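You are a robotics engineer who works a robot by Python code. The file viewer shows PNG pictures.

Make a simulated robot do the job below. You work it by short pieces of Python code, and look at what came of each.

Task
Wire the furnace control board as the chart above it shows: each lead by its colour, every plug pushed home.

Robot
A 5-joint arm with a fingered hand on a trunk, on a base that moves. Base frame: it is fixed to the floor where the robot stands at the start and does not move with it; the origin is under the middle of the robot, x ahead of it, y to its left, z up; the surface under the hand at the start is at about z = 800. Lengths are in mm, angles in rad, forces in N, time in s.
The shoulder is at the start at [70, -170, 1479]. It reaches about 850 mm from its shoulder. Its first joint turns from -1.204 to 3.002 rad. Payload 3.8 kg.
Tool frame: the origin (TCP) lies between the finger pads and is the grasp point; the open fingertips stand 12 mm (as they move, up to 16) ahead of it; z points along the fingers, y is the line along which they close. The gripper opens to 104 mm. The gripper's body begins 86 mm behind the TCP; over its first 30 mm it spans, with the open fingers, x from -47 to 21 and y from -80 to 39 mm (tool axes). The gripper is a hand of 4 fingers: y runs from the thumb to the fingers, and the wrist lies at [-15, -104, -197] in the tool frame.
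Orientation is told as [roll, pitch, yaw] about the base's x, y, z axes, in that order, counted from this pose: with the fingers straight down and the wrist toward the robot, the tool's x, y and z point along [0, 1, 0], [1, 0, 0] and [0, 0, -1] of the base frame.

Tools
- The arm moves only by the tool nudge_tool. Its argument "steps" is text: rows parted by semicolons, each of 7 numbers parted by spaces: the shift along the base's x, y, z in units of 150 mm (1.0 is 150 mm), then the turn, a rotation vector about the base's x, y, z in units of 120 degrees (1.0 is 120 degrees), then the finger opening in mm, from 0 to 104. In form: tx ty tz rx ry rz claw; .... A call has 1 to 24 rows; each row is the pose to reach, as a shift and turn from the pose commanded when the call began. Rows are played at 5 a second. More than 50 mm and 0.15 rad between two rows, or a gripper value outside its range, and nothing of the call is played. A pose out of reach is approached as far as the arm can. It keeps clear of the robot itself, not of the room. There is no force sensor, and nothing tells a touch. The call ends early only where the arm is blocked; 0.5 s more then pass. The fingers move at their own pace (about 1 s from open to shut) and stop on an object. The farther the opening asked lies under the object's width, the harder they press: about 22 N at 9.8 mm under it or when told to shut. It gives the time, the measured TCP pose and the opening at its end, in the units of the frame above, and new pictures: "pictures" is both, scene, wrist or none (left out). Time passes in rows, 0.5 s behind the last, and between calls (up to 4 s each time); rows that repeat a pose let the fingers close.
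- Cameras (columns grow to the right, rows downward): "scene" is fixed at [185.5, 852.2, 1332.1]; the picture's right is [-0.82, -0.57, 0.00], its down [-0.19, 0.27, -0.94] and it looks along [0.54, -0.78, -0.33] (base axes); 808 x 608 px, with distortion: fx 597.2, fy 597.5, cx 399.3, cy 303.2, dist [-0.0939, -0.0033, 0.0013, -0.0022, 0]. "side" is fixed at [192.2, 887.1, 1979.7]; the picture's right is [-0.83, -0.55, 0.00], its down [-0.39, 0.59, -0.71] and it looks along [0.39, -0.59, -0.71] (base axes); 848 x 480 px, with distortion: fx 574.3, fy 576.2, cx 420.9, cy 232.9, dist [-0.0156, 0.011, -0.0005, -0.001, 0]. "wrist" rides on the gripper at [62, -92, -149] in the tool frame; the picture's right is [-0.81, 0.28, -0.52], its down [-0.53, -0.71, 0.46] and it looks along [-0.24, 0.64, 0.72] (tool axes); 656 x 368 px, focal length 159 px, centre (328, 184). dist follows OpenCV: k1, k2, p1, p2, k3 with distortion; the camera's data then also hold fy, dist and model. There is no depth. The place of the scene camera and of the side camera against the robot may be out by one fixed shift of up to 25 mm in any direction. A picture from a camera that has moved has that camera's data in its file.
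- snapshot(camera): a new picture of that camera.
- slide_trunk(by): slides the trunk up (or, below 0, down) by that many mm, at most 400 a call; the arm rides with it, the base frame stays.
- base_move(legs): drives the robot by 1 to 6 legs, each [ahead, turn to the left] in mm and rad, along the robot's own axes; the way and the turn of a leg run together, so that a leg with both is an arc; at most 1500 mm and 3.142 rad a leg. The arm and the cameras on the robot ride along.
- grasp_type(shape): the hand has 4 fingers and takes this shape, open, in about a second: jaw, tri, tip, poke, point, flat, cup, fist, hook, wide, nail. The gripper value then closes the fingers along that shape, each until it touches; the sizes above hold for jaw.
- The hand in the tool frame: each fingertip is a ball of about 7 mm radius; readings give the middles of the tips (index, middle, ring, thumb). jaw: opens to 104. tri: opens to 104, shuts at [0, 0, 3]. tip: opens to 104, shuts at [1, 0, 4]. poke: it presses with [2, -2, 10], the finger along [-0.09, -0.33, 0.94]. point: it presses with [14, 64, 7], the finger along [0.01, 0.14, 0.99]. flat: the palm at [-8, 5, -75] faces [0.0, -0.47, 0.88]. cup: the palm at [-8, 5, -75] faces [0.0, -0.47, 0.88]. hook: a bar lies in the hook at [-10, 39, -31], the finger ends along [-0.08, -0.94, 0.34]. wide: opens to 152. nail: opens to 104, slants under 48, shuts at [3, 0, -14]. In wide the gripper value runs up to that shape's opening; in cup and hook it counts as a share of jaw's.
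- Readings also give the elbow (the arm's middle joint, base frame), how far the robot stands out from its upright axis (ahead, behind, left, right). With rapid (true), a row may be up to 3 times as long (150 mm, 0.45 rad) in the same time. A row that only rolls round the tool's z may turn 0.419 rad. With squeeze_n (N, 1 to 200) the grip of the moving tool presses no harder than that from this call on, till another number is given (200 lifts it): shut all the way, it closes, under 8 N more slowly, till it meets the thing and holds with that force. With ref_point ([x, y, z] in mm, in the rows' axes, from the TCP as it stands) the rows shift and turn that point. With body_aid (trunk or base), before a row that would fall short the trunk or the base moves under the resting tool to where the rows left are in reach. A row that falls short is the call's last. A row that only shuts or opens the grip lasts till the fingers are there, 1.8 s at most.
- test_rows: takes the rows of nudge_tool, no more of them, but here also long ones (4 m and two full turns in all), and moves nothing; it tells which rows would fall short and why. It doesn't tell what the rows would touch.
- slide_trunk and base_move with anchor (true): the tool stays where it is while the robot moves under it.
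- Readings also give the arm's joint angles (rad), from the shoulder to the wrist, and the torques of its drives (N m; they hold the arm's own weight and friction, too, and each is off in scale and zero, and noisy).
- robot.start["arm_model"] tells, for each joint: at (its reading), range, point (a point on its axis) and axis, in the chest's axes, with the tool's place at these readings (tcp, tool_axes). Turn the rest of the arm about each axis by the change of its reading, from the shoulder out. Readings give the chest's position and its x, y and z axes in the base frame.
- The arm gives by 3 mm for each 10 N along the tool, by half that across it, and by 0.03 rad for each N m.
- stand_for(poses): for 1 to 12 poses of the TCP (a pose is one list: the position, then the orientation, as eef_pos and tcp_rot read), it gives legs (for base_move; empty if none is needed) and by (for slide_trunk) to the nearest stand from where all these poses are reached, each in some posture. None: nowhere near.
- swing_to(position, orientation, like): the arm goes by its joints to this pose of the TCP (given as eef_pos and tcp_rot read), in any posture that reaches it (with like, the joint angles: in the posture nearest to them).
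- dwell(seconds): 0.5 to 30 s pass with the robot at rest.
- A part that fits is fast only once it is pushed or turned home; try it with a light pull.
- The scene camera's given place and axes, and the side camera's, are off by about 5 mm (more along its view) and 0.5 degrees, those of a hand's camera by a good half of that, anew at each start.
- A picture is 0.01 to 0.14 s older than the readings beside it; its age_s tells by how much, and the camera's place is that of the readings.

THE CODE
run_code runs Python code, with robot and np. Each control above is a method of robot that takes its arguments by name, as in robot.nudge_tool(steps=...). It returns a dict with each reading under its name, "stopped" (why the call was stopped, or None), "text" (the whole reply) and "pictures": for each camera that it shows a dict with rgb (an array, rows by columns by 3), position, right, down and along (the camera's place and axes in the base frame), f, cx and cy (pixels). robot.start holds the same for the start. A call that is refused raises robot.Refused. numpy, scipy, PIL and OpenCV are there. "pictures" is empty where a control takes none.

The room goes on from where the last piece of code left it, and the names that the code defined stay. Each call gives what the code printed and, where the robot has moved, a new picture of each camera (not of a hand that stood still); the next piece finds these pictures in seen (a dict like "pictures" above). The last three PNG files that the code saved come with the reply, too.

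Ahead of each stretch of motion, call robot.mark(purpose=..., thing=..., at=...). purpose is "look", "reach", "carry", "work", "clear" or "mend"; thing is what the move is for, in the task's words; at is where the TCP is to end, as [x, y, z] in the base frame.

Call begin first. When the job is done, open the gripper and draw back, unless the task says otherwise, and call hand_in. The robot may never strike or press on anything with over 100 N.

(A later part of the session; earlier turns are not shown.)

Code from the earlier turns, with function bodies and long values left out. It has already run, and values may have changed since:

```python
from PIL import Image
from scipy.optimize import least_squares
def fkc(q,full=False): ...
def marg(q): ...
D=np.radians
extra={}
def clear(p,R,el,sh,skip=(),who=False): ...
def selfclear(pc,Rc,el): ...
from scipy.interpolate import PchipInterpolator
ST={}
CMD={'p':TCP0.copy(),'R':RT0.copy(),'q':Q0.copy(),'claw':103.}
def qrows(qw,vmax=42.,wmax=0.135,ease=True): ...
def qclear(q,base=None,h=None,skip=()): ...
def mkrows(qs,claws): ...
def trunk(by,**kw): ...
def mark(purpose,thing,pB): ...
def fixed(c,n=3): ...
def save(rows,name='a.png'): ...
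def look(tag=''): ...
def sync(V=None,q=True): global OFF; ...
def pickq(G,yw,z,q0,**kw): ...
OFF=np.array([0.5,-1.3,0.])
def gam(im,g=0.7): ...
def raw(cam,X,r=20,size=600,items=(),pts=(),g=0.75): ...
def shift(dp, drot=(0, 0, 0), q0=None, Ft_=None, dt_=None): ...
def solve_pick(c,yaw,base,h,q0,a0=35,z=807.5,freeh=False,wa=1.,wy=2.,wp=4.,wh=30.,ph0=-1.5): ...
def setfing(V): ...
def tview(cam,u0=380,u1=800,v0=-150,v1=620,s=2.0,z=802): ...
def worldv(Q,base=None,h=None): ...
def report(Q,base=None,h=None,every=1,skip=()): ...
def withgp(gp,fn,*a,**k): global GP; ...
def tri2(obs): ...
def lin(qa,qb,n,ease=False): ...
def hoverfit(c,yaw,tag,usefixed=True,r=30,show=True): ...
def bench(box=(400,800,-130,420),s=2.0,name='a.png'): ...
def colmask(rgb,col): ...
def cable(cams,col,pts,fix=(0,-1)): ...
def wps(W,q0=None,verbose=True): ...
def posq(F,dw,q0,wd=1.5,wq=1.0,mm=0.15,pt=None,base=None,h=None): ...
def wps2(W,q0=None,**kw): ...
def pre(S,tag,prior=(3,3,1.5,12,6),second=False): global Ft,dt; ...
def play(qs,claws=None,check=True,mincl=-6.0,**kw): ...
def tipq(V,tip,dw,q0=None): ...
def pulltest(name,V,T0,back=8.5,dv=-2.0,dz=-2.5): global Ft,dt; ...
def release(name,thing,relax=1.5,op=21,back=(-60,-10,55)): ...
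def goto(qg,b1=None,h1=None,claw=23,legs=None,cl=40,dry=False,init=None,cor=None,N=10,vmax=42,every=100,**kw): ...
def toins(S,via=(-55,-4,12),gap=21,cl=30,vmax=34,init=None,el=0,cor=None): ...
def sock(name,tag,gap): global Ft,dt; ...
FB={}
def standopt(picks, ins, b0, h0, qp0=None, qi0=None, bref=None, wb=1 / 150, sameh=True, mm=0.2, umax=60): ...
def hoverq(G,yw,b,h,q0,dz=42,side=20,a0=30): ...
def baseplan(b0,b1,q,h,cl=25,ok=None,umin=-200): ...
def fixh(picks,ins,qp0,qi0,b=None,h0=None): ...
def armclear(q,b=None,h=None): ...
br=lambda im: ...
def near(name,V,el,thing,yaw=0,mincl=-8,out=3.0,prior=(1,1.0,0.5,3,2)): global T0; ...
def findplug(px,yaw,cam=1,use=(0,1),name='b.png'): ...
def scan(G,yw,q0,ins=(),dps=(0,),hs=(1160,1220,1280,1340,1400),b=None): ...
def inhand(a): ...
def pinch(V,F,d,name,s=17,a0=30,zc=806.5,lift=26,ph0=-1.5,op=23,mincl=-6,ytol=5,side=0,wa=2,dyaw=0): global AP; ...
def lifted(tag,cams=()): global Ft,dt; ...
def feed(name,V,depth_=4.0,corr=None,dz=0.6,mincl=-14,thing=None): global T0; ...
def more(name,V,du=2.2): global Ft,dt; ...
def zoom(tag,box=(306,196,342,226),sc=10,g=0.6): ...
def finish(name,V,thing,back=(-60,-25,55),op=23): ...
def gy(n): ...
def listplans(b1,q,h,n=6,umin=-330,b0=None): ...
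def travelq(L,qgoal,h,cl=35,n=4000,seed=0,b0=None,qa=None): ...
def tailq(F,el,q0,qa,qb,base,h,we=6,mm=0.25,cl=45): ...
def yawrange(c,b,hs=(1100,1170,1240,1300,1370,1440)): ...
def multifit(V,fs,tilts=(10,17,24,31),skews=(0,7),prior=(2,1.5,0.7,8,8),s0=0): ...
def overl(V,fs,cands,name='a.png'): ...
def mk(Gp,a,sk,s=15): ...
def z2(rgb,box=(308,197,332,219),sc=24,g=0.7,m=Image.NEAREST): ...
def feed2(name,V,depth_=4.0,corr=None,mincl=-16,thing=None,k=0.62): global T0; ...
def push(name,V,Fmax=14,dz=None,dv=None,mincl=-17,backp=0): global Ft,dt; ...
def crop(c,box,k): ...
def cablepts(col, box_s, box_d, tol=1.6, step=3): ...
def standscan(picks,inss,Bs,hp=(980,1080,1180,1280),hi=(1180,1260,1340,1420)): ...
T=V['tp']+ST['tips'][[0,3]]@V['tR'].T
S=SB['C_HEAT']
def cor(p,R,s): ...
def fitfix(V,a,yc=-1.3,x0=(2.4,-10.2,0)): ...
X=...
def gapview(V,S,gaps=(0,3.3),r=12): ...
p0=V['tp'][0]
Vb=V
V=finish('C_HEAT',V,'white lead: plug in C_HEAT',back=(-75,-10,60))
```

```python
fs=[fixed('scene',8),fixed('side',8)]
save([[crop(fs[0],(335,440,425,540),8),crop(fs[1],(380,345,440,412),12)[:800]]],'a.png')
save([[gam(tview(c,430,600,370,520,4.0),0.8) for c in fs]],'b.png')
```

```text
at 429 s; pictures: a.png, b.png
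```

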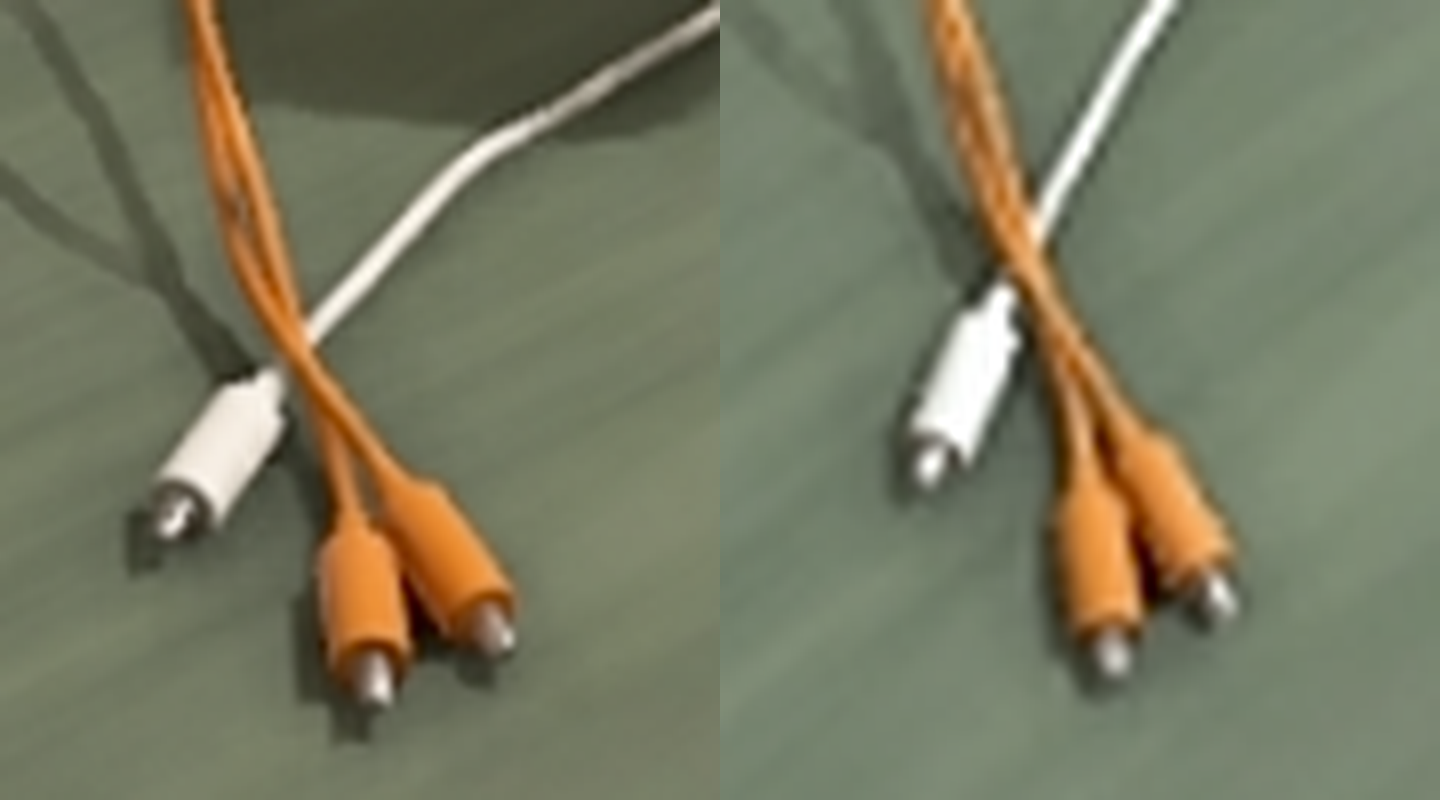

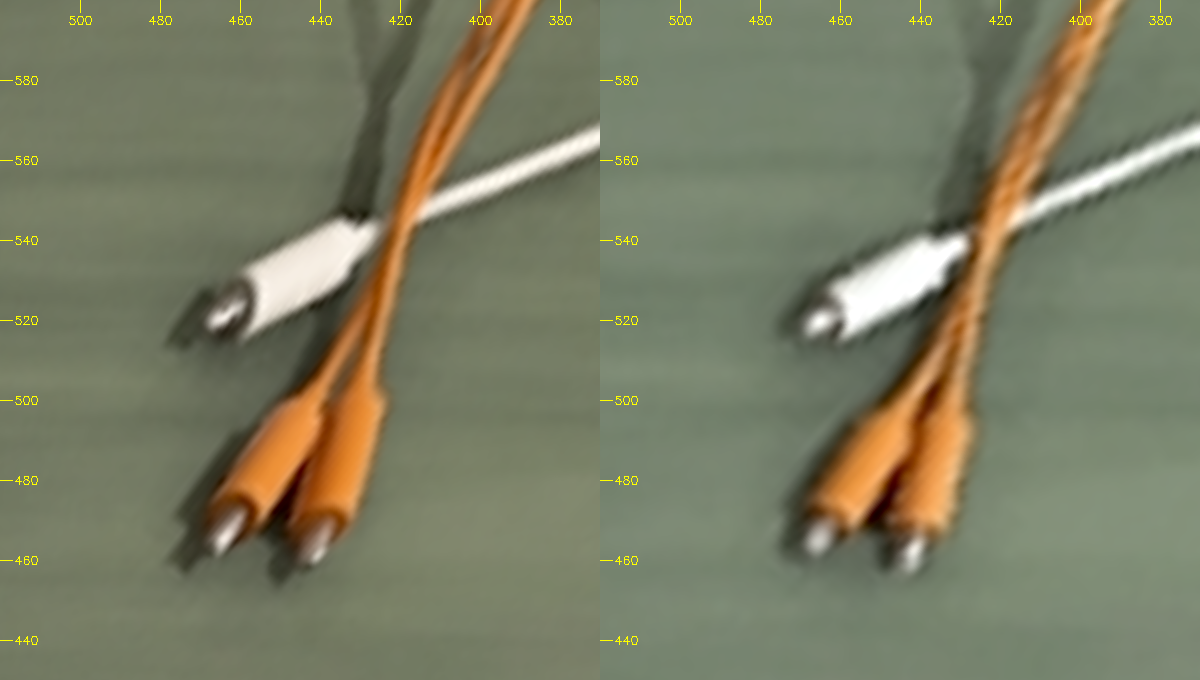

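```python
FB['orangeA']=findplug([482,455,806],147)[:2]; FB['orangeB']=findplug([480,437,806],165,name='c.png')[:2]; FB['white2']=findplug([528,448,806],118,name='a.png')[:2]
b=ST['base']
for yw_ in (165,180,195,210):
    for h in (920,980,1040,1100):
        q,_,e,er=solve_pick(np.array([480,400,806.]),D(yw_),b,h,np.array([-0.6,2.1,1.6,0.5,2.4]),a0=30,z=806.5,wa=2,wy=1.5); print(yw_,h,e,er,q.round(2),qclear(q,b,h)[0],armclear(q,b,h))
```

```text
plug front [466.2 464.6 805.5] yaw 148.3
plug front [467.4 442.1 805.5] yaw 164.5
plug front [519.4 463.9 805.5] yaw 118.5
165 920 [39.5 17.2 -1.6] 0.04 [-0.48  2.02  1.46  0.93  2.39] (-49.0, 27, 'legsO') (24, 278)
165 980 [37.6 12.8 -1.6] 0.03 [-0.56  1.97  1.54  0.75  2.33] (-48.7, 27, 'legsO') (35, 286)
165 1040 [33.3  5.1 -1.5] 0.02 [-0.64  1.91  1.65  0.46  2.28] (-34.0, 27, 'legsO') (56, 293)
165 1100 [22.1 -7.9 -0.1] 0.06 [-0.77  1.98  1.83 -0.03  2.35] (1.2, 27, 'legsO') (93, 287)
180 920 [34.6  7.4 -1.6] 0.02 [-0.51  2.08  1.44  0.96  2.31] (-46.9, 27, 'legsO') (15, 271)
180 980 [32.4  3.6 -1.6] 0.01 [-0.59  2.03  1.52  0.78  2.24] (-43.4, 27, 'legsO') (26, 279)
180 1040 [27.7 -3.1 -1.4] 0.01 [-0.67  1.98  1.63  0.5   2.19] (-29.8, 27, 'legsO') (48, 285)
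180 1100 [ 17.2 -13.5   0.7] 0.08 [-0.79  2.04  1.78  0.06  2.23] (0.6, 27, 'legsO') (84, 280)
195 920 [29.2 -1.1 -1.5] 0.0 [-0.53  2.13  1.42  1.    2.19] (-52.7, 29, 'loopG') (7, 263)
195 980 [26.8 -4.2 -1.3] 0.01 [-0.61  2.09  1.5   0.81  2.12] (-39.4, 29, 'loopG') (19, 271)
195 1040 [ 21.9 -10.   -1. ] 0.03 [-0.69  2.05  1.6   0.54  2.08] (-23.7, 27, 'legsO') (42, 277)
195 1100 [ 12.2 -18.9   1.7] 0.1 [-0.81  2.1   1.74  0.15  2.1 ] (2.5, 0, 'table') (78, 274)
210 920 [23.4 -7.8 -1. ] 0.02 [-0.56  2.2   1.4   1.04  2.06] (-47.8, 29, 'loopG') (4, 254)
210 980 [ 20.9 -10.3  -0.7] 0.03 [-0.64  2.15  1.47  0.86  1.99] (-37.1, 29, 'loopG') (16, 263)
210 1040 [ 15.9 -15.4  -0.1] 0.06 [-0.72  2.12  1.58  0.59  1.93] (-16.8, 27, 'legsO') (39, 269)
210 1100 [  7.3 -23.5   3.3] 0.13 [-0.84  2.16  1.7   0.22  1.96] (1.5, 0, 'table') (75, 267)
at 429 s; pictures: b.png, c.png, a.png
```

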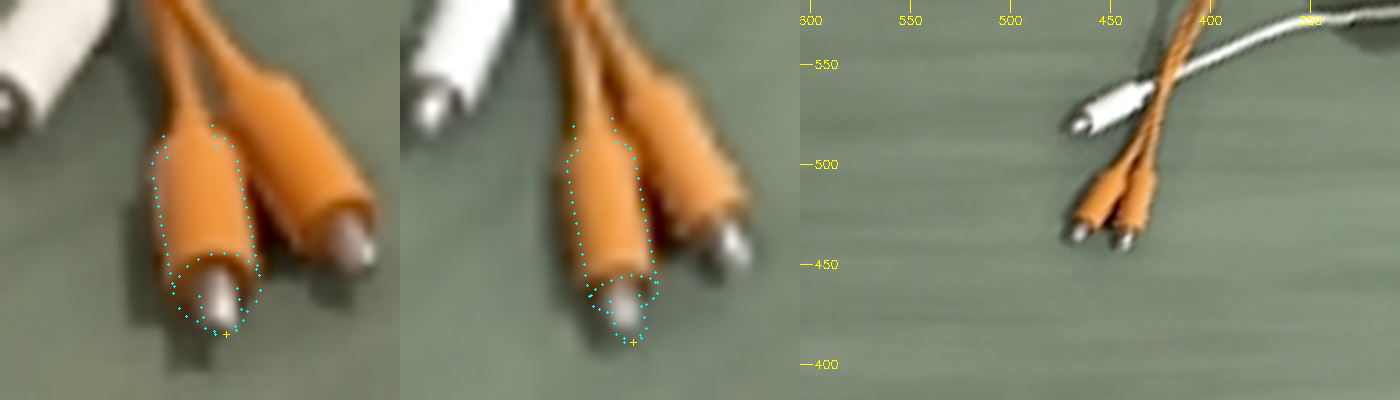

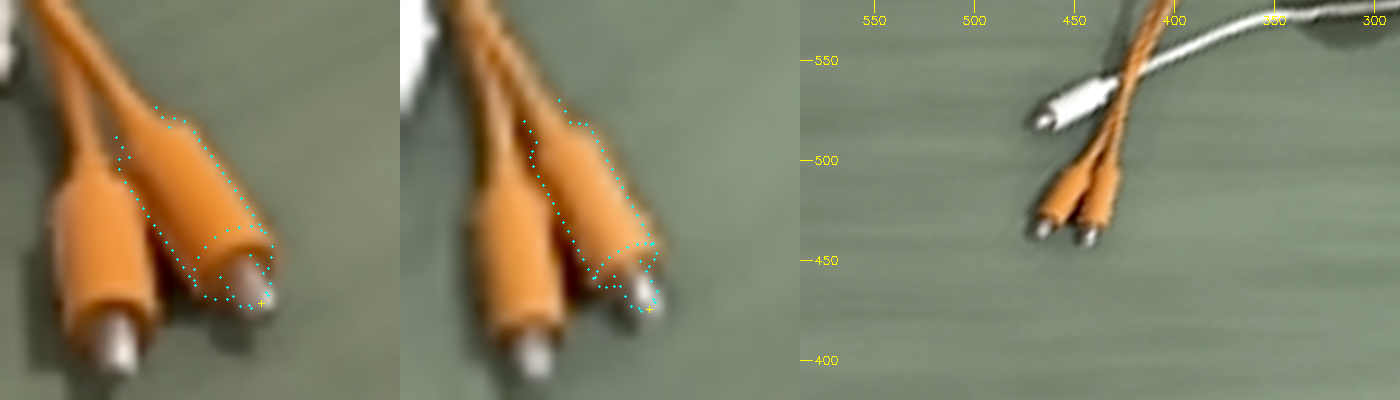

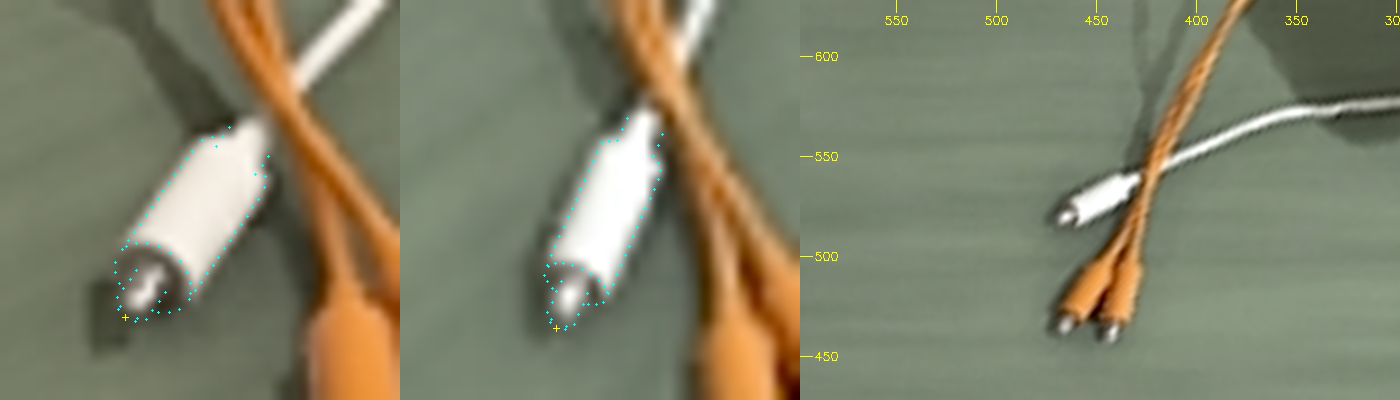

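```python
def gcrop(c,box,k,step=10):
    im=Image.fromarray(crop(c,box,k)); dr=ImageDraw.Draw(im)
    for x in range(-(-box[0]//step)*step,box[2],step): dr.line([((x-box[0]+.5)*k,0),((x-box[0]+.5)*k,8)],fill=(255,255,0)); dr.text(((x-box[0])*k-6,10),str(x),fill=(255,255,0))
    for y in range(-(-box[1]//step)*step,box[3],step): dr.line([(0,(y-box[1]+.5)*k),(8,(y-box[1]+.5)*k)],fill=(255,255,0)); dr.text((10,(y-box[1])*k-2),str(y),fill=(255,255,0))
    return np.array(im)
from PIL import ImageDraw
save([[gcrop(fs[0],(295,285,405,485),4.5),gcrop(fs[1],(345,225,435,375),6)]],'a.png')
```

```text
at 429 s; pictures: a.png
```

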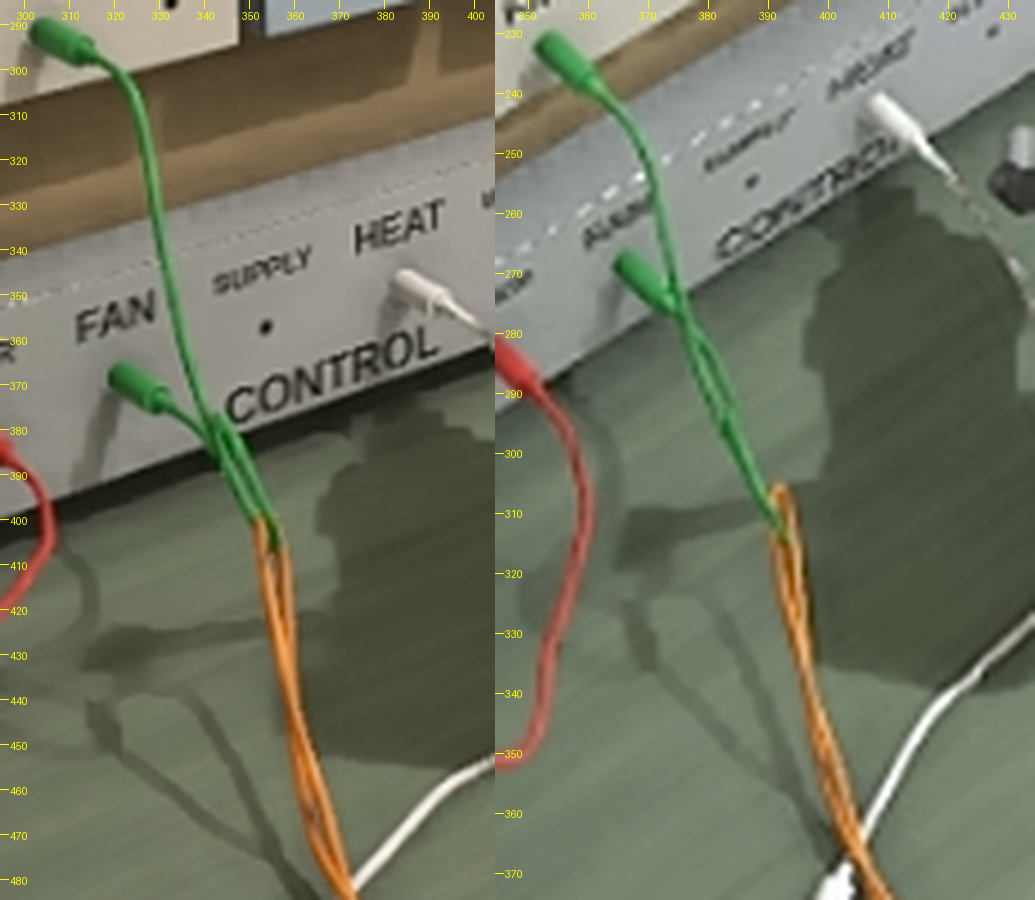

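```python
ga=tri2([(fs[0],(356,406)),(fs[1],(393.5,315))]); oa=tri2([(fs[0],(352,400)),(fs[1],(392,305))]); wk=tri2([(fs[0],(404,453)),(fs[1],(424,338))]); wk2=tri2([(fs[0],(446,431)),(fs[1],(451,314))]); print(ga,oa,wk,wk2)
def strand(name,P,r=5,step=28):
    for k in [k for k in extra if k.startswith(name+'#')]: del extra[k]
    P=np.array(P,float); i=0
    for a,b_ in zip(P[:-1],P[1:]):
        n=int(np.ceil(np.linalg.norm(b_-a)/step))
        for j in range(n):
            x,y=a+(b_-a)*j/n,a+(b_-a)*(j+1)/n; lo,hi=np.minimum(x,y)-r,np.maximum(x,y)+r; extra['%s#%d'%(name,i)]=(lo[0],hi[0],lo[1],hi[1],lo[2],hi[2]); i+=1
def unstrand(name):
    for k in [k for k in extra if k.startswith(name+'#')]: del extra[k]
for k in ('loopG','loopG2','legsO'): extra.pop(k,None)
strand('green',[(770,359,1012),(735,362,1000),(700,368,950),(660,370,895),ga[0],(660,360,895),(700,345,880),(770,332,861)],r=8,step=45)
strand('orange',[oa[0],(590,398,845),(545,420,812)],r=8,step=40)
strand('white',[(770,188,861),(720,200,845),wk2[0]],r=6,step=50)
b=ST['base']
for yw_,h in ((165,1055),(180,1010),(195,930)):
    q,_,e,er=solve_pick(np.array([480,400,806.]),D(yw_),b,h,np.array([-0.6,2.1,1.6,0.5,2.4]),a0=30,z=806.5,wa=2,wy=1.5); print(yw_,h,e,er,q.round(2),qclear(q,b,h,skip=('table',)),armclear(q,b,h))
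```

```text
(array([629.752, 381.809, 878.811]), [0.1, 0.1]) (array([662.863, 362.519, 868.761]), [1.6, 1.0]) (array([570.246, 336.113, 805.097]), [0.0, 0.0]) (array([584.374, 230.308, 795.601]), [0.2, 0.1])
165 1055 [31.6  2.4 -1.5] 0.01 [-0.66  1.91  1.69  0.36  2.28] ((-9.0, 17, 'orange#4'), 294) (105, 294)
180 1010 [30.5  0.7 -1.5] 0.0 [-0.63  2.    1.57  0.65  2.21] ((-4.7, 18, 'orange#4'), 283) (83, 283)
195 930 [29.  -1.4 -1.5] 0.0 [-0.55  2.13  1.43  0.97  2.18] ((-6.4, 27, 'orange#2'), 264) (60, 264)
at 429 s; pictures: none, as the robot has not moved
```

```python
TI=np.array([-0.1,42.1,2.3]); P0=np.array([457,456,806.]); h1=975
q,_,e,er=withgp(TI,solve_pick,P0-OFF,D(178),b,h1,np.array([-0.6,2.1,1.6,0.5,2.4]),a0=28,z=842.,ph0=2,wa=1,wy=1); print(q.round(2),e,er,qclear(q,b,h1))
for P in ([457,456],[467,430],[476,402]):
    q_,_,e,er=withgp(TI,solve_pick,np.r_[P,806],D(180),b,h1,q,a0=28,z=810.,ph0=2,wa=1,wy=1); print(q_.round(2),e,er,qclear(q_,b,h1,skip=('table',)))
qh=q; rows=goto(qh,h1=h1,dry=True,every=3)
```

```text
[-0.52  2.14  1.48  0.89  2.4 ] [34.3  6.1  2. ] 0.01 ((31.9, 15, 'orange#4'), 262)
[-0.57  2.13  1.53  0.79  2.34] [31.9  3.5  2. ] 0.0 ((17.9, 27, 'orange#2'), 265)
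[-0.58  2.07  1.44  0.96  2.29] [36.   7.4  2. ] 0.01 ((2.2, 28, 'green#6'), 274)
[-0.61  2.02  1.35  1.13  2.24] [40.  11.1  1.9] 0.01 ((-11.2, 18, 'orange#3'), 280)
0 [-0.3   1.21  1.8  -1.82  2.85] tcp [724. 190. 923.] yaw 32 el 21 elbow [ 485.  -43. 1076.] cl 65 self 287
3 [-0.33  1.35  1.87 -1.54  2.8 ] tcp [721. 280. 971.] yaw 54 el 24 elbow [ 502.  -35. 1122.] cl 56 self 294
6 [-0.35  1.51  1.91 -1.24  2.73] tcp [ 694.  363. 1017.] yaw 78 el 23 elbow [ 513.  -20. 1172.] cl 18 self 299
9 [-0.35  1.65  1.9  -0.9   2.67] tcp [ 649.  430. 1047.] yaw 101 el 19 elbow [ 516.   -5. 1216.] cl 54 self 302
12 [-0.39  1.77  1.82 -0.49  2.6 ] tcp [ 602.  466. 1047.] yaw 121 el 12 elbow [ 515.   12. 1250.] cl 64 self 303
15 [-0.43  1.88  1.72 -0.05  2.53] tcp [ 554.  476. 1046.] yaw 142 el 6 elbow [ 510.   31. 1282.] cl 82 self 296
18 [-0.47  2.    1.61  0.39  2.47] tcp [ 508.  459. 1052.] yaw 162 el 3 elbow [ 501.   54. 1313.] cl 117 self 282
21 [-0.52  2.12  1.5   0.83  2.41] tcp [ 468.  420. 1067.] yaw -179 el 4 elbow [ 488.   80. 1340.] cl 151 self 265
rows 23 min clear 18.4 self 262 marg 0.16
at 429 s; pictures: none, as the robot has not moved
```

```python
h1=1000
qh,_,e,er=withgp(TI,solve_pick,P0-OFF,D(182),b,h1,np.array([-0.6,2.1,1.6,0.5,2.4]),a0=27,z=842.,ph0=2,wa=1.5,wy=0.5); print(qh.round(2),e,er,qclear(qh,b,h1))
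for P in ([457,456],[467,430],[476,402]):
    q_,_,e,er=withgp(TI,solve_pick,np.r_[P,806],D(186),b,h1,qh,a0=27,z=810.,ph0=2,wa=1.5,wy=0.5); print(q_.round(2),e,er,qclear(q_,b,h1,skip=('table',)))
cor=lambda p,R,s:np.maximum(p[:,0]-(722-s*330),0)/6
rows=goto(qh,h1=h1,dry=True,every=3,cl=55,cor=cor)
```

```text
[-0.58  2.17  1.48  0.86  2.26] [28.   7.2  2. ] 0.0 ((34.2, 15, 'orange#4'), 258)
[-0.62  2.15  1.54  0.73  2.25] [27.   0.2  2. ] 0.0 ((24.0, 16, 'orange#4'), 262)
[-0.65  2.12  1.44  0.93  2.12] [28.2  8.1  2. ] 0.0 ((10.3, 16, 'orange#4'), 267)
[-0.7   2.11  1.33  1.11  2.  ] [29.5 15.7  1.9] 0.0 ((-4.8, 27, 'green#6'), 270)
0 [-0.31  1.19  1.83 -1.84  2.84] tcp [712. 187. 913.] yaw 32 el 20 elbow [ 482.  -46. 1071.] cl 59 self 283
3 [-0.4   1.26  2.03 -1.66  2.77] tcp [658. 259. 918.] yaw 53 el 17 elbow [ 489.  -50. 1093.] cl 72 self 262
6 [-0.47  1.36  2.15 -1.42  2.7 ] tcp [599. 324. 928.] yaw 75 el 15 elbow [ 500.  -45. 1123.] cl 59 self 241
9 [-0.5   1.48  2.16 -1.09  2.63] tcp [549. 381. 940.] yaw 98 el 14 elbow [ 510.  -30. 1160.] cl 58 self 244
12 [-0.52  1.62  2.1  -0.69  2.56] tcp [503. 422. 950.] yaw 120 el 12 elbow [ 516.   -9. 1199.] cl 67 self 268
15 [-0.53  1.76  2.   -0.27  2.48] tcp [461. 439. 964.] yaw 142 el 8 elbow [ 516.   17. 1242.] cl 88 self 288
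18 [-0.54  1.92  1.86  0.17  2.4 ] tcp [433. 434. 984.] yaw 163 el 5 elbow [ 509.   47. 1286.] cl 115 self 291
21 [-0.57  2.09  1.65  0.63  2.31] tcp [ 439.  416. 1017.] yaw -178 el 1 elbow [ 493.   82. 1328.] cl 139 self 270
rows 24 min clear 50.0 self 240 marg 0.16
at 429 s; pictures: none, as the robot has not moved
```

```python
mark('reach','orange lead: first plug',[462,414,845])
goto(qh,h1=h1,claw=70,cl=55,cor=cor)
V=look('hover orange'); setfing(V); T=V['tp']+ST['tips'][[0,3]]@V['tR'].T; print(T.round(1)); fs=[fixed('scene',3),fixed('side',3)]
X=np.array([472,450,808.]); save([[raw(c,X,r=r_,size=480,items=[FB['orangeA'],FB['orangeB']],pts=[P0]) for c,r_ in zip([V['cam']]+fs,(35,25,18))]])
```

```text
0 [-0.31  1.19  1.83 -1.84  2.84] tcp [712. 187. 913.] yaw 32 el 20 elbow [ 482.  -46. 1071.] cl 59 self 283
rows 24 min clear 50.0 self 240 marg 0.16
Traceback (most recent call last):
  File "code233", line 2, in <module>
    goto(qh,h1=h1,claw=70,cl=55,cor=cor)
    ~~~~^^^^^^^^^^^^^^^^^^^^^^^^^^^^^^^^
  File "code127", line 12, in goto
    play(rows,claw,**kw)
    ~~~~^^^^^^^^^^^^^^^^
  File "code117", line 8, in play
    return _play0(qs,claws,check,**kw)
  File "code14", line 41, in play
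    if not t.startswith('every'): raise RuntimeError(t)
                                  ^^^^^^^^^^^^^^^^^^^^^
RuntimeError: would fall short: row 14 (row 14: the arm can't take that pose from this posture; short by 7.0 mm and 0.07 rad; another posture of the arm reaches the last pose; with body_aid the robot looks for a place from which the rows are in reach)
fingertips at the last pose, as now bent (base frame): [[562.0, 299.0, 1059.0], [586.0, 275.0, 1084.0], [604.0, 270.0, 1085.0], [559.0, 261.0, 1062.0]]
at 429 s; pictures: scene, wrist, side
```

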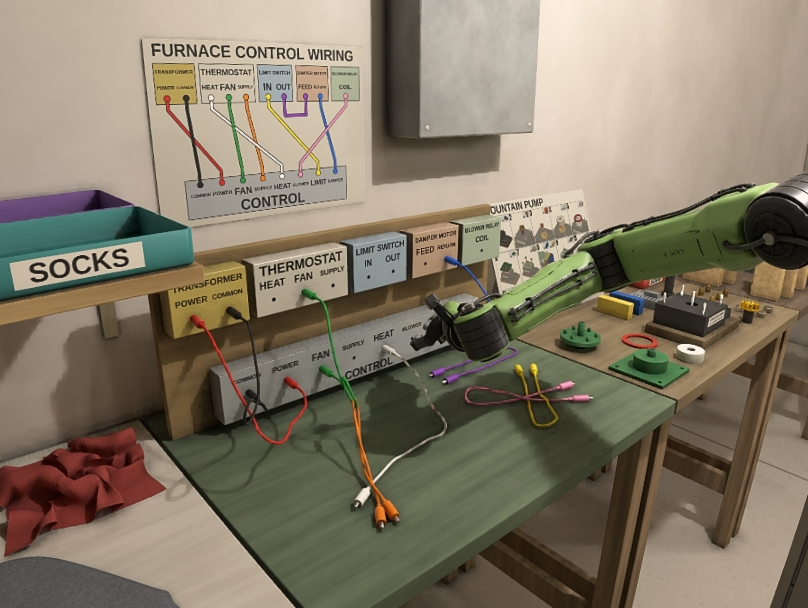

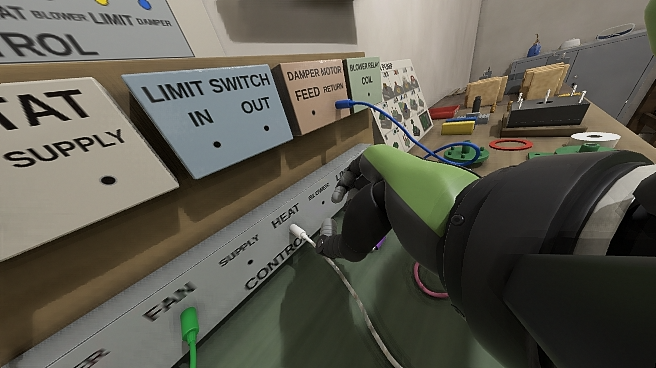

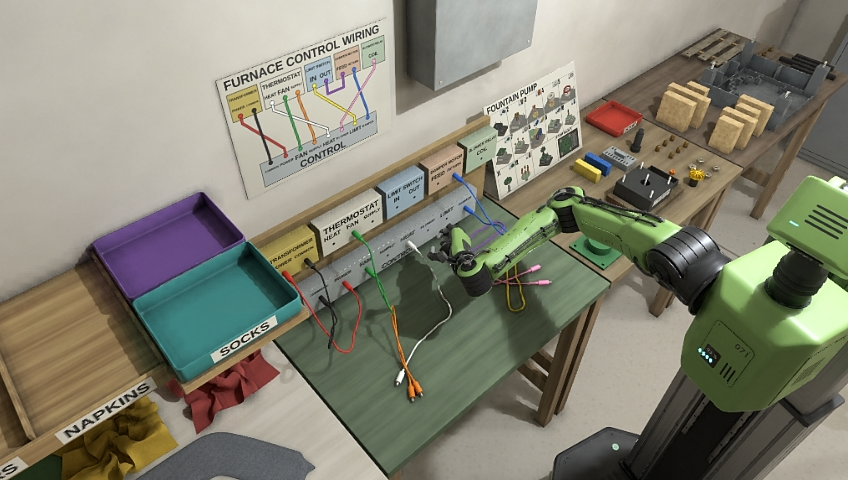

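```python
def smin(q):
    p,R,pts,axs=fkc(q,True); J=np.c_[np.cross(axs,p-pts)/300,axs]; return np.linalg.svd(J,compute_uv=False)[-1]
rows=goto(qh,h1=h1,dry=True,cl=55,cor=cor); print([round(smin(q),2) for q in rows]); print(rows[11:16].round(2))
```

```text
0 [-0.31  1.19  1.83 -1.84  2.84] tcp [712. 187. 913.] yaw 32 el 20 elbow [ 482.  -46. 1071.] cl 59 self 283
rows 24 min clear 50.0 self 240 marg 0.16
[np.float64(0.38), np.float64(0.34), np.float64(0.3), np.float64(0.25), np.float64(0.21), np.float64(0.16), np.float64(0.12), np.float64(0.08), np.float64(0.05), np.float64(0.06), np.float64(0.1), np.float64(0.14), np.float64(0.19), np.float64(0.24), np.float64(0.29), np.float64(0.34), np.float64(0.4), np.float64(0.42), np.float64(0.44), np.float64(0.46), np.float64(0.48), np.float64(0.5), np.float64(0.51), np.float64(0.51)]
[[-0.51  1.57  2.12 -0.83  2.58]
 [-0.52  1.62  2.1  -0.69  2.56]
 [-0.52  1.66  2.07 -0.56  2.53]
 [-0.52  1.71  2.04 -0.42  2.51]
 [-0.53  1.76  2.   -0.27  2.48]]
at 429 s; pictures: none, as the robot has not moved
```

```python
def plan(qa,qb,base=None,h=None,N=12,cl=35,cor=None,init=None,skip=(),wl=1.0,sm=0.2):
    qa=np.array(qa,float);qb=np.array(qb,float); s=np.linspace(0,1,N+2)
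    Q=qa+(qb-qa)*s[:,None] if init is None else PchipInterpolator(np.linspace(0,1,len(init)+2),np.vstack([qa,init,qb]))(s)
    def cle(Q):
        p,R,el,sh,c=worldv(Q,base,h); return clear(p,R,el,sh,skip),selfclear(*c),p,R
    c0=cle(np.array([qa,qb]))[0]; need=np.minimum(cl,np.minimum(c0[0]+s*250,c0[1]+(1-s)*250)); cache={}
    def sm_(q):
        k=q.tobytes()
        if k not in cache: cache[k]=smin(q)
        return cache[k]
    def f(x):
        Q=np.vstack([qa,x.reshape(-1,5),qb]); c,sc,p,R=cle(Q)
        r=[np.diff(Q,axis=0).ravel()*10,np.diff(p,axis=0).ravel()*wl/25,np.diff(Q,2,axis=0).ravel()*25,np.maximum(need-c,0)/2,np.maximum(45-sc,0)/2,np.maximum(0.06-marg(Q[1:-1]),0)*200]
        if sm: r.append(np.maximum(sm-np.array([sm_(q) for q in np.vstack([Q[1:-1],(Q[1:]+Q[:-1])/2])]),0)*60)
        if cor is not None: r.append(np.ravel(cor(p,R,s)))
        return np.concatenate(r)
    x=least_squares(f,Q[1:-1].ravel(),max_nfev=40).x; return np.vstack([qa,x.reshape(-1,5),qb])
def dry(rows,claw=None):
    rows=np.array(rows); k=np.unique(np.linspace(0,len(rows)-1,min(24,len(rows))).round().astype(int))
    print('smin %.2f'%min(smin(q) for q in rows),robot.test_rows(steps=mkrows(rows[k],np.full(len(k),CMD['claw'] if claw is None else claw)))['text'].split('\n')[0][:150])
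rows=goto(qh,h1=h1,dry=True,cl=55,cor=cor,every=3); dry(rows)
```

```text
0 [-0.31  1.18  1.82 -1.83  2.85] tcp [713. 189. 914.] yaw 32 el 20 elbow [ 482.  -45. 1070.] cl 60 self 283
3 [-0.37  1.18  2.01 -1.61  2.82] tcp [652. 266. 899.] yaw 50 el 19 elbow [ 480.  -53. 1070.] cl 52 self 260
6 [-0.44  1.15  2.11 -1.3   2.78] tcp [575. 322. 872.] yaw 66 el 20 elbow [ 471.  -65. 1062.] cl 50 self 238
9 [-0.45  1.23  2.15 -0.98  2.74] tcp [516. 384. 908.] yaw 87 el 26 elbow [ 485.  -57. 1087.] cl 54 self 234
12 [-0.47  1.46  2.11 -0.65  2.68] tcp [487. 422. 944.] yaw 111 el 24 elbow [ 508.  -32. 1153.] cl 76 self 260
15 [-0.51  1.71  1.99 -0.32  2.61] tcp [474. 442. 968.] yaw 133 el 15 elbow [ 517.    7. 1228.] cl 77 self 290
18 [-0.54  1.92  1.87  0.05  2.52] tcp [452. 445. 984.] yaw 154 el 7 elbow [ 509.   47. 1284.] cl 98 self 291
21 [-0.57  2.07  1.73  0.48  2.4 ] tcp [ 431.  425. 1005.] yaw 175 el 3 elbow [ 495.   79. 1322.] cl 132 self 273
24 [-0.58  2.17  1.48  0.86  2.26] tcp [ 466.  413. 1046.] yaw -171 el -2 elbow [ 482.  101. 1345.] cl 144 self 258
rows 25 min clear 40.1 self 232 marg 0.16
smin 0.14 would fall short: row 13 (row 13: the arm can't take that pose from this posture; short by 7.0 mm and 0.07 rad; another posture of the arm reaches the
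at 429 s; pictures: scene, wrist, side
```

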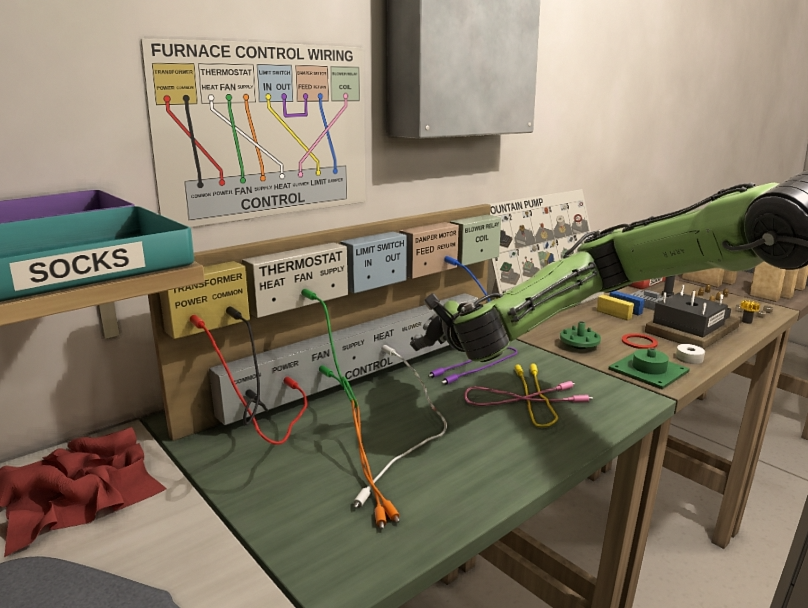

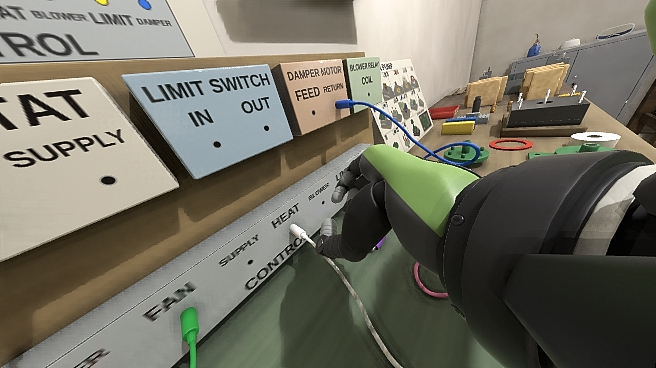

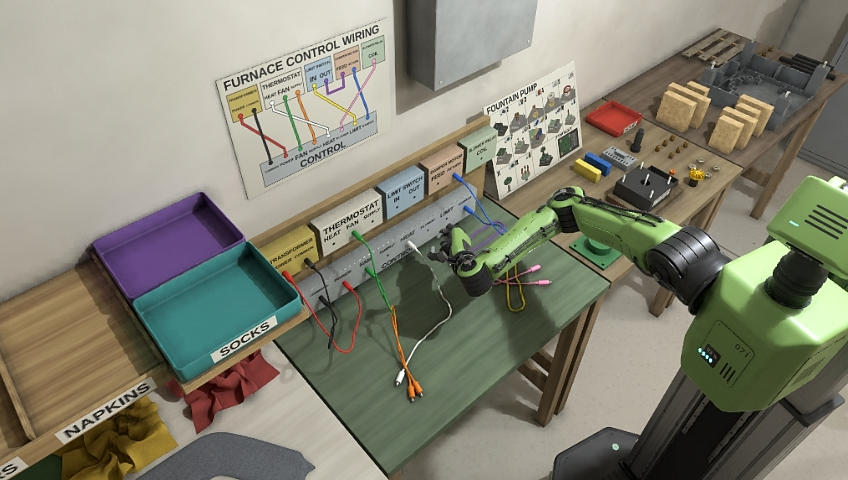

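```python
print([round(smin(np.array(q)),2) for q in ([-0.01,0.71,2.14,-1.5,2.67],[-0.34,0.99,2.25,-0.94,2.38],[-0.5,1.37,2.15,-0.35,2.1],[-0.4,1.55,2.24,-0.69,1.93],[-0.3,1.24,2.31,-1.06,2.06])])
for init in ([[-0.25,1.1,1.95,-1.4,2.5],[-0.4,1.25,2.05,-0.7,2.25],[-0.52,1.7,1.85,0.1,2.2]],[[-0.4,1.35,1.85,-1.5,2.4],[-0.5,1.6,1.9,-0.8,2.15],[-0.55,1.9,1.75,0.05,2.15]]):
    Q=plan(CMD['q'],qh,N=10,cl=50,cor=cor,init=np.array(init),sm=0.3); rows=qrows(Q); report(rows,every=3); dry(rows)
```

```text
[np.float64(0.36), np.float64(0.2), np.float64(0.33), np.float64(0.22), np.float64(0.13)]
0 [-0.28  1.16  1.82 -1.84  2.84] tcp [710. 194. 912.] yaw 30 el 20 elbow [ 479.  -42. 1063.] cl 60 self 281
3 [-0.16  1.07  1.97 -1.66  2.78] tcp [655. 301. 924.] yaw 42 el 24 elbow [ 469.  -27. 1035.] cl 43 self 255
6 [-0.04  0.99  2.02 -1.38  2.72] tcp [610. 400. 967.] yaw 54 el 34 elbow [ 461.   -6. 1014.] cl 31 self 243
9 [-0.    0.93  2.02 -1.    2.65] tcp [ 553.  469. 1004.] yaw 70 el 46 elbow [451.   3. 999.] cl 36 self 236
12 [-0.06  0.99  1.97 -0.55  2.58] tcp [ 506.  491. 1025.] yaw 99 el 53 elbow [ 459.  -10. 1014.] cl 64 self 248
15 [-0.17  1.19  1.9  -0.16  2.5 ] tcp [ 476.  478. 1029.] yaw 131 el 47 elbow [ 486.  -28. 1071.] cl 77 self 277
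18 [-0.28  1.44  1.84  0.17  2.44] tcp [ 451.  454. 1030.] yaw 153 el 33 elbow [ 509.  -25. 1150.] cl 101 self 303
21 [-0.39  1.71  1.76  0.46  2.37] tcp [ 434.  426. 1030.] yaw 169 el 19 elbow [ 516.    4. 1234.] cl 127 self 308
24 [-0.52  2.02  1.61  0.73  2.3 ] tcp [ 444.  408. 1034.] yaw -177 el 6 elbow [ 500.   62. 1313.] cl 143 self 280
rows 27 min clear 27.7 self 236 marg 0.16
smin 0.26 every row is in reach
0 [-0.29  1.17  1.82 -1.84  2.86] tcp [711. 192. 912.] yaw 30 el 21 elbow [ 480.  -43. 1065.] cl 60 self 282
3 [-0.28  1.09  1.99 -1.63  2.9 ] tcp [645. 279. 895.] yaw 40 el 24 elbow [ 467.  -46. 1040.] cl 48 self 253
6 [-0.31  0.96  2.09 -1.33  2.93] tcp [562. 345. 870.] yaw 48 el 27 elbow [ 442.  -56. 1007.] cl 45 self 225
9 [-0.38  0.96  2.14 -0.95  2.93] tcp [488. 393. 884.] yaw 62 el 34 elbow [ 438.  -69. 1008.] cl 42 self 216
12 [-0.47  1.12  2.14 -0.57  2.88] tcp [435. 408. 908.] yaw 86 el 39 elbow [ 465.  -73. 1055.] cl 72 self 228
15 [-0.52  1.37  2.09 -0.29  2.79] tcp [412. 415. 933.] yaw 114 el 36 elbow [ 499.  -48. 1126.] cl 96 self 255
18 [-0.53  1.61  1.99 -0.    2.67] tcp [404. 418. 955.] yaw 140 el 28 elbow [ 516.  -10. 1196.] cl 120 self 288
21 [-0.54  1.83  1.85  0.32  2.53] tcp [409. 414. 981.] yaw 161 el 18 elbow [ 514.   31. 1261.] cl 118 self 298
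24 [-0.57  2.06  1.64  0.68  2.36] tcp [ 436.  409. 1017.] yaw -179 el 5 elbow [ 496.   76. 1320.] cl 134 self 274
rows 27 min clear 36.5 self 216 marg 0.06
smin 0.23 every row is in reach
at 429 s; pictures: scene, wrist, side
```

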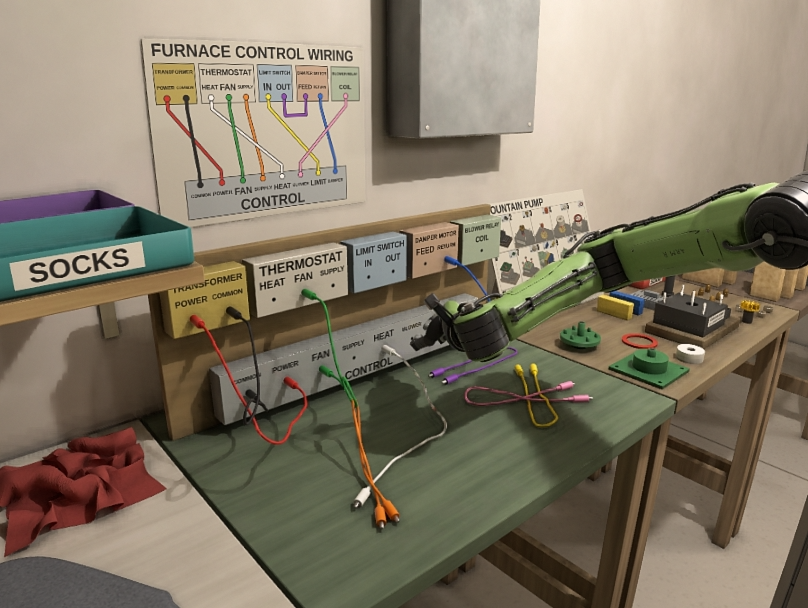

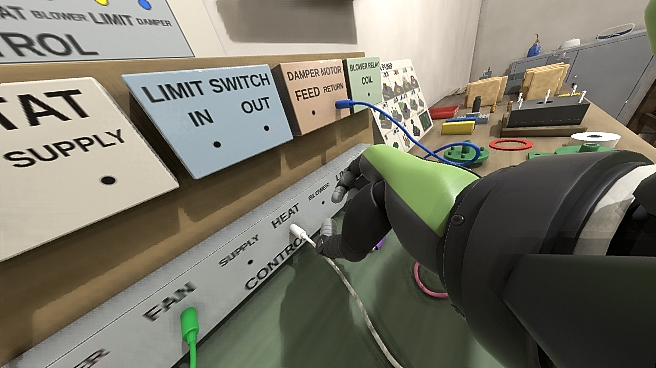

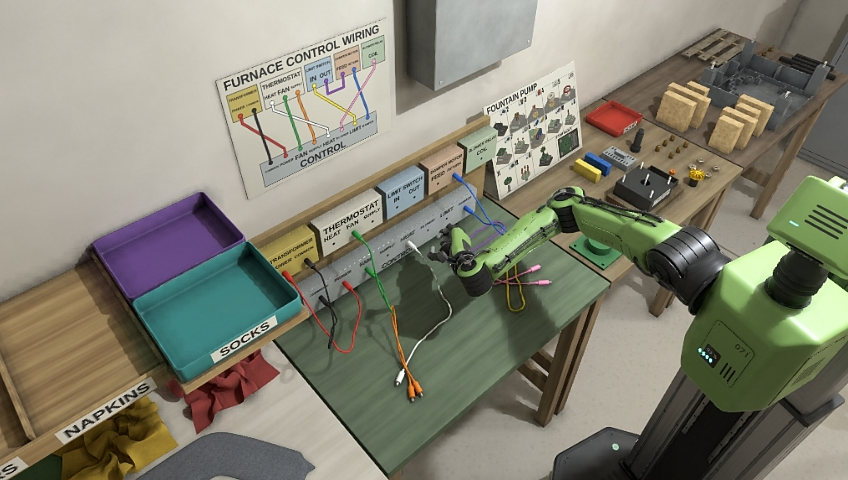

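```python
plan.__defaults__=plan.__defaults__[:-1]+(0.27,)
mark('reach','orange lead: first plug',[462,414,845])
play(rows,np.minimum(70,23+np.arange(1,len(rows)+1)*6)); trunk(h1-ST['h'])
V=look('hover orange'); setfing(V); T=V['tp']+ST['tips'][[0,3]]@V['tR'].T; print(T.round(1)); fs=[fixed('scene',3),fixed('side',3)]
X=np.array([472,450,808.]); save([[raw(c,X,r=r_,size=480,items=[FB['orangeA'],FB['orangeB']],pts=[P0]) for c,r_ in zip([V['cam']]+fs,(35,25,18))]])
```

```text
t 435.0 stop None | tcp [ 467.1  413.  1046.7] meas-cmd [1.2 0.1 0.3] [-0.002  0.     0.001] open 70.7 | base [-2.3 14.4 76. ] h 1201.1 | q [-0.585  2.176  1.475  0.867  2.26 ] dq [-0.001  0.002 -0.007  0.01   0.002]
t 437.8 stop None | tcp [467.  414.2 847.3] meas-cmd [2.  0.8 1.4] [-0.003  0.001  0.   ] open 70.7 | base [-3.3 14.8 76. ] h 1000.4 | q [-0.585  2.176  1.473  0.867  2.26 ] dq [-0.001  0.002 -0.009  0.01   0.002]
view 0 holes rms 0.00 dx [0. 0. 0. 0. 0. 0.] tcp [466.1 413.3 847. ] vs reading [-1.  -0.9 -0.3]
[[458.3 454.7 842.7]
 [472.2 369.4 846.6]]
at 438 s; pictures: scene, wrist, side, a.png
```

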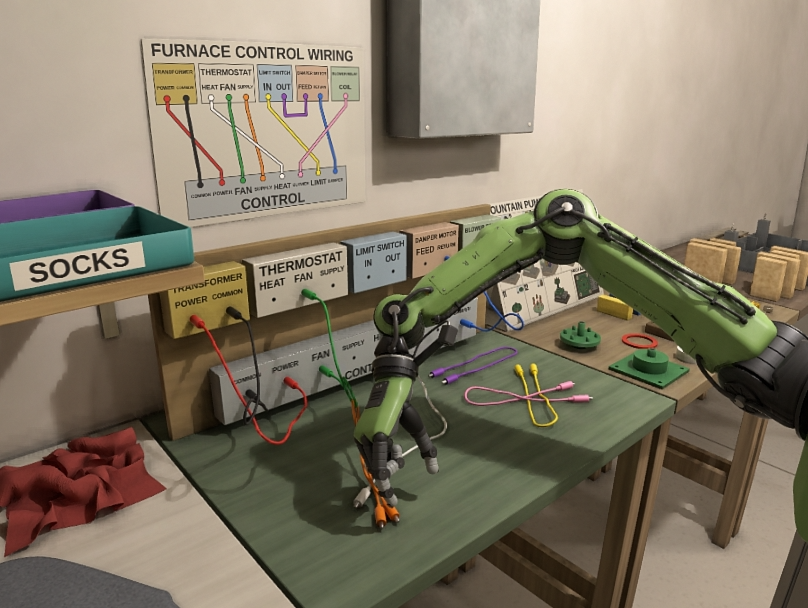

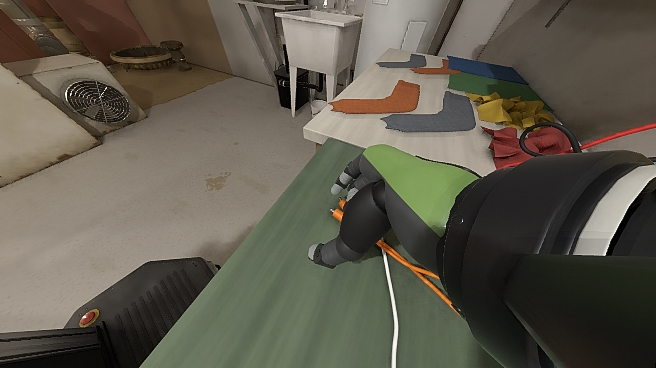

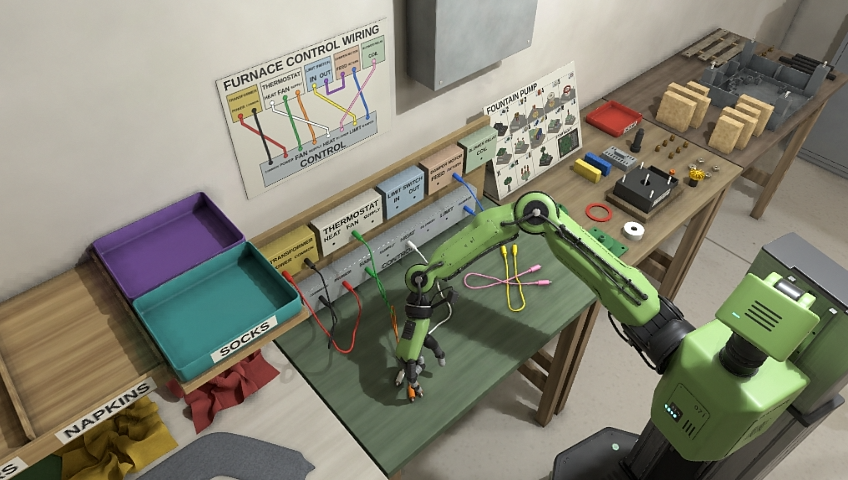

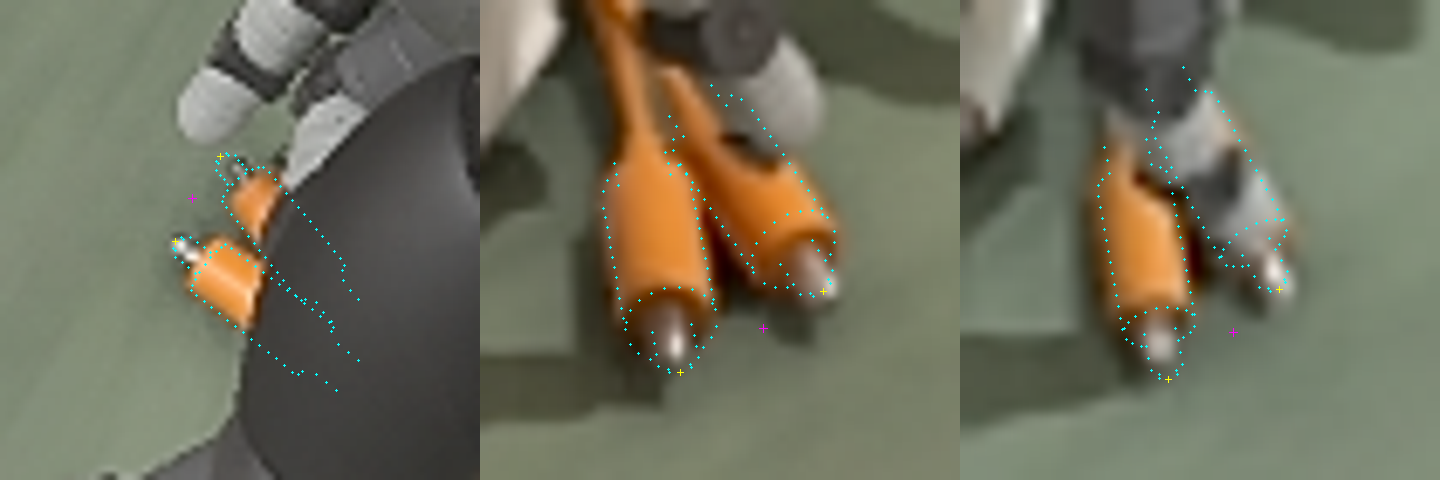

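```python
sync(V); qs=[];q=CMD['q']
for P,z in (((458.3,454.7),830),((458.3,454.6),817),((458.5,454.3),810),((461.5,448.5),809.7),((465.5,439.5),809.7),((470,428),809.7),((474.5,415),809.7),((478,402),809.7)):
    q,e,er=withgp(TI,pickq,np.r_[P,806.],D(186),z,q,a0=27,ph0=2,wa=1.5,wy=0.5); qs.append(q); print(P,z,e,er,qclear(q,skip=('table',))[0])
mark('work','orange lead: slide one plug away from the other',[490,362,812])
play(qs,mincl=-12)
V=look('after slide'); T=V['tp']+ST['tips'][[0,3]]@V['tR'].T; print(T.round(1)); fs=[fixed('scene',3),fixed('side',3)]
X=np.array([485,415,806.]); save([[raw(c,X,r=r_,size=480,pts=T) for c,r_ in zip([V['cam']]+fs,(60,45,35))]])
```

```text
(458.3, 454.7) 830 [27.4  2.6  2. ] 0.0 (28.0, 15, 'orange#4')
(458.3, 454.6) 817 [27.2  1.4  2. ] 0.0 (24.5, 16, 'orange#4')
(458.5, 454.3) 810 [27.1  0.7  2. ] 0.0 (21.6, 16, 'orange#4')
(461.5, 448.5) 809.7 [27.3  2.4  2. ] 0.0 (17.4, 16, 'orange#4')
(465.5, 439.5) 809.7 [27.7  5.1  2. ] 0.0 (11.9, 16, 'orange#4')
(470, 428) 809.7 [28.2  8.3  2. ] 0.0 (8.4, 16, 'orange#4')
(474.5, 415) 809.7 [28.8 11.8  1.9] 0.0 (0.8, 27, 'green#6')
(478, 402) 809.7 [29.4 15.3  1.9] 0.0 (-6.7, 27, 'green#6')
t 439.9 stop None | tcp [495.4 364.  814.5] meas-cmd [0.4 0.7 1.1] [0.003 0.002 0.003] open 70.7 | base [-3.2 14.9 76. ] h 1000.4 | q [-0.695  2.107  1.323  1.117  2.004] dq [ 0.004 -0.001  0.002  0.001 -0.001]
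view 0 holes rms 0.00 dx [0. 0. 0. 0. 0. 0.] tcp [494.4 364.2 813.2] vs reading [-1.   0.2 -1.3]
[[477.9 403.  809.2]
 [509.7 322.6 812.4]]
at 440 s; pictures: scene, wrist, side, a.png
```

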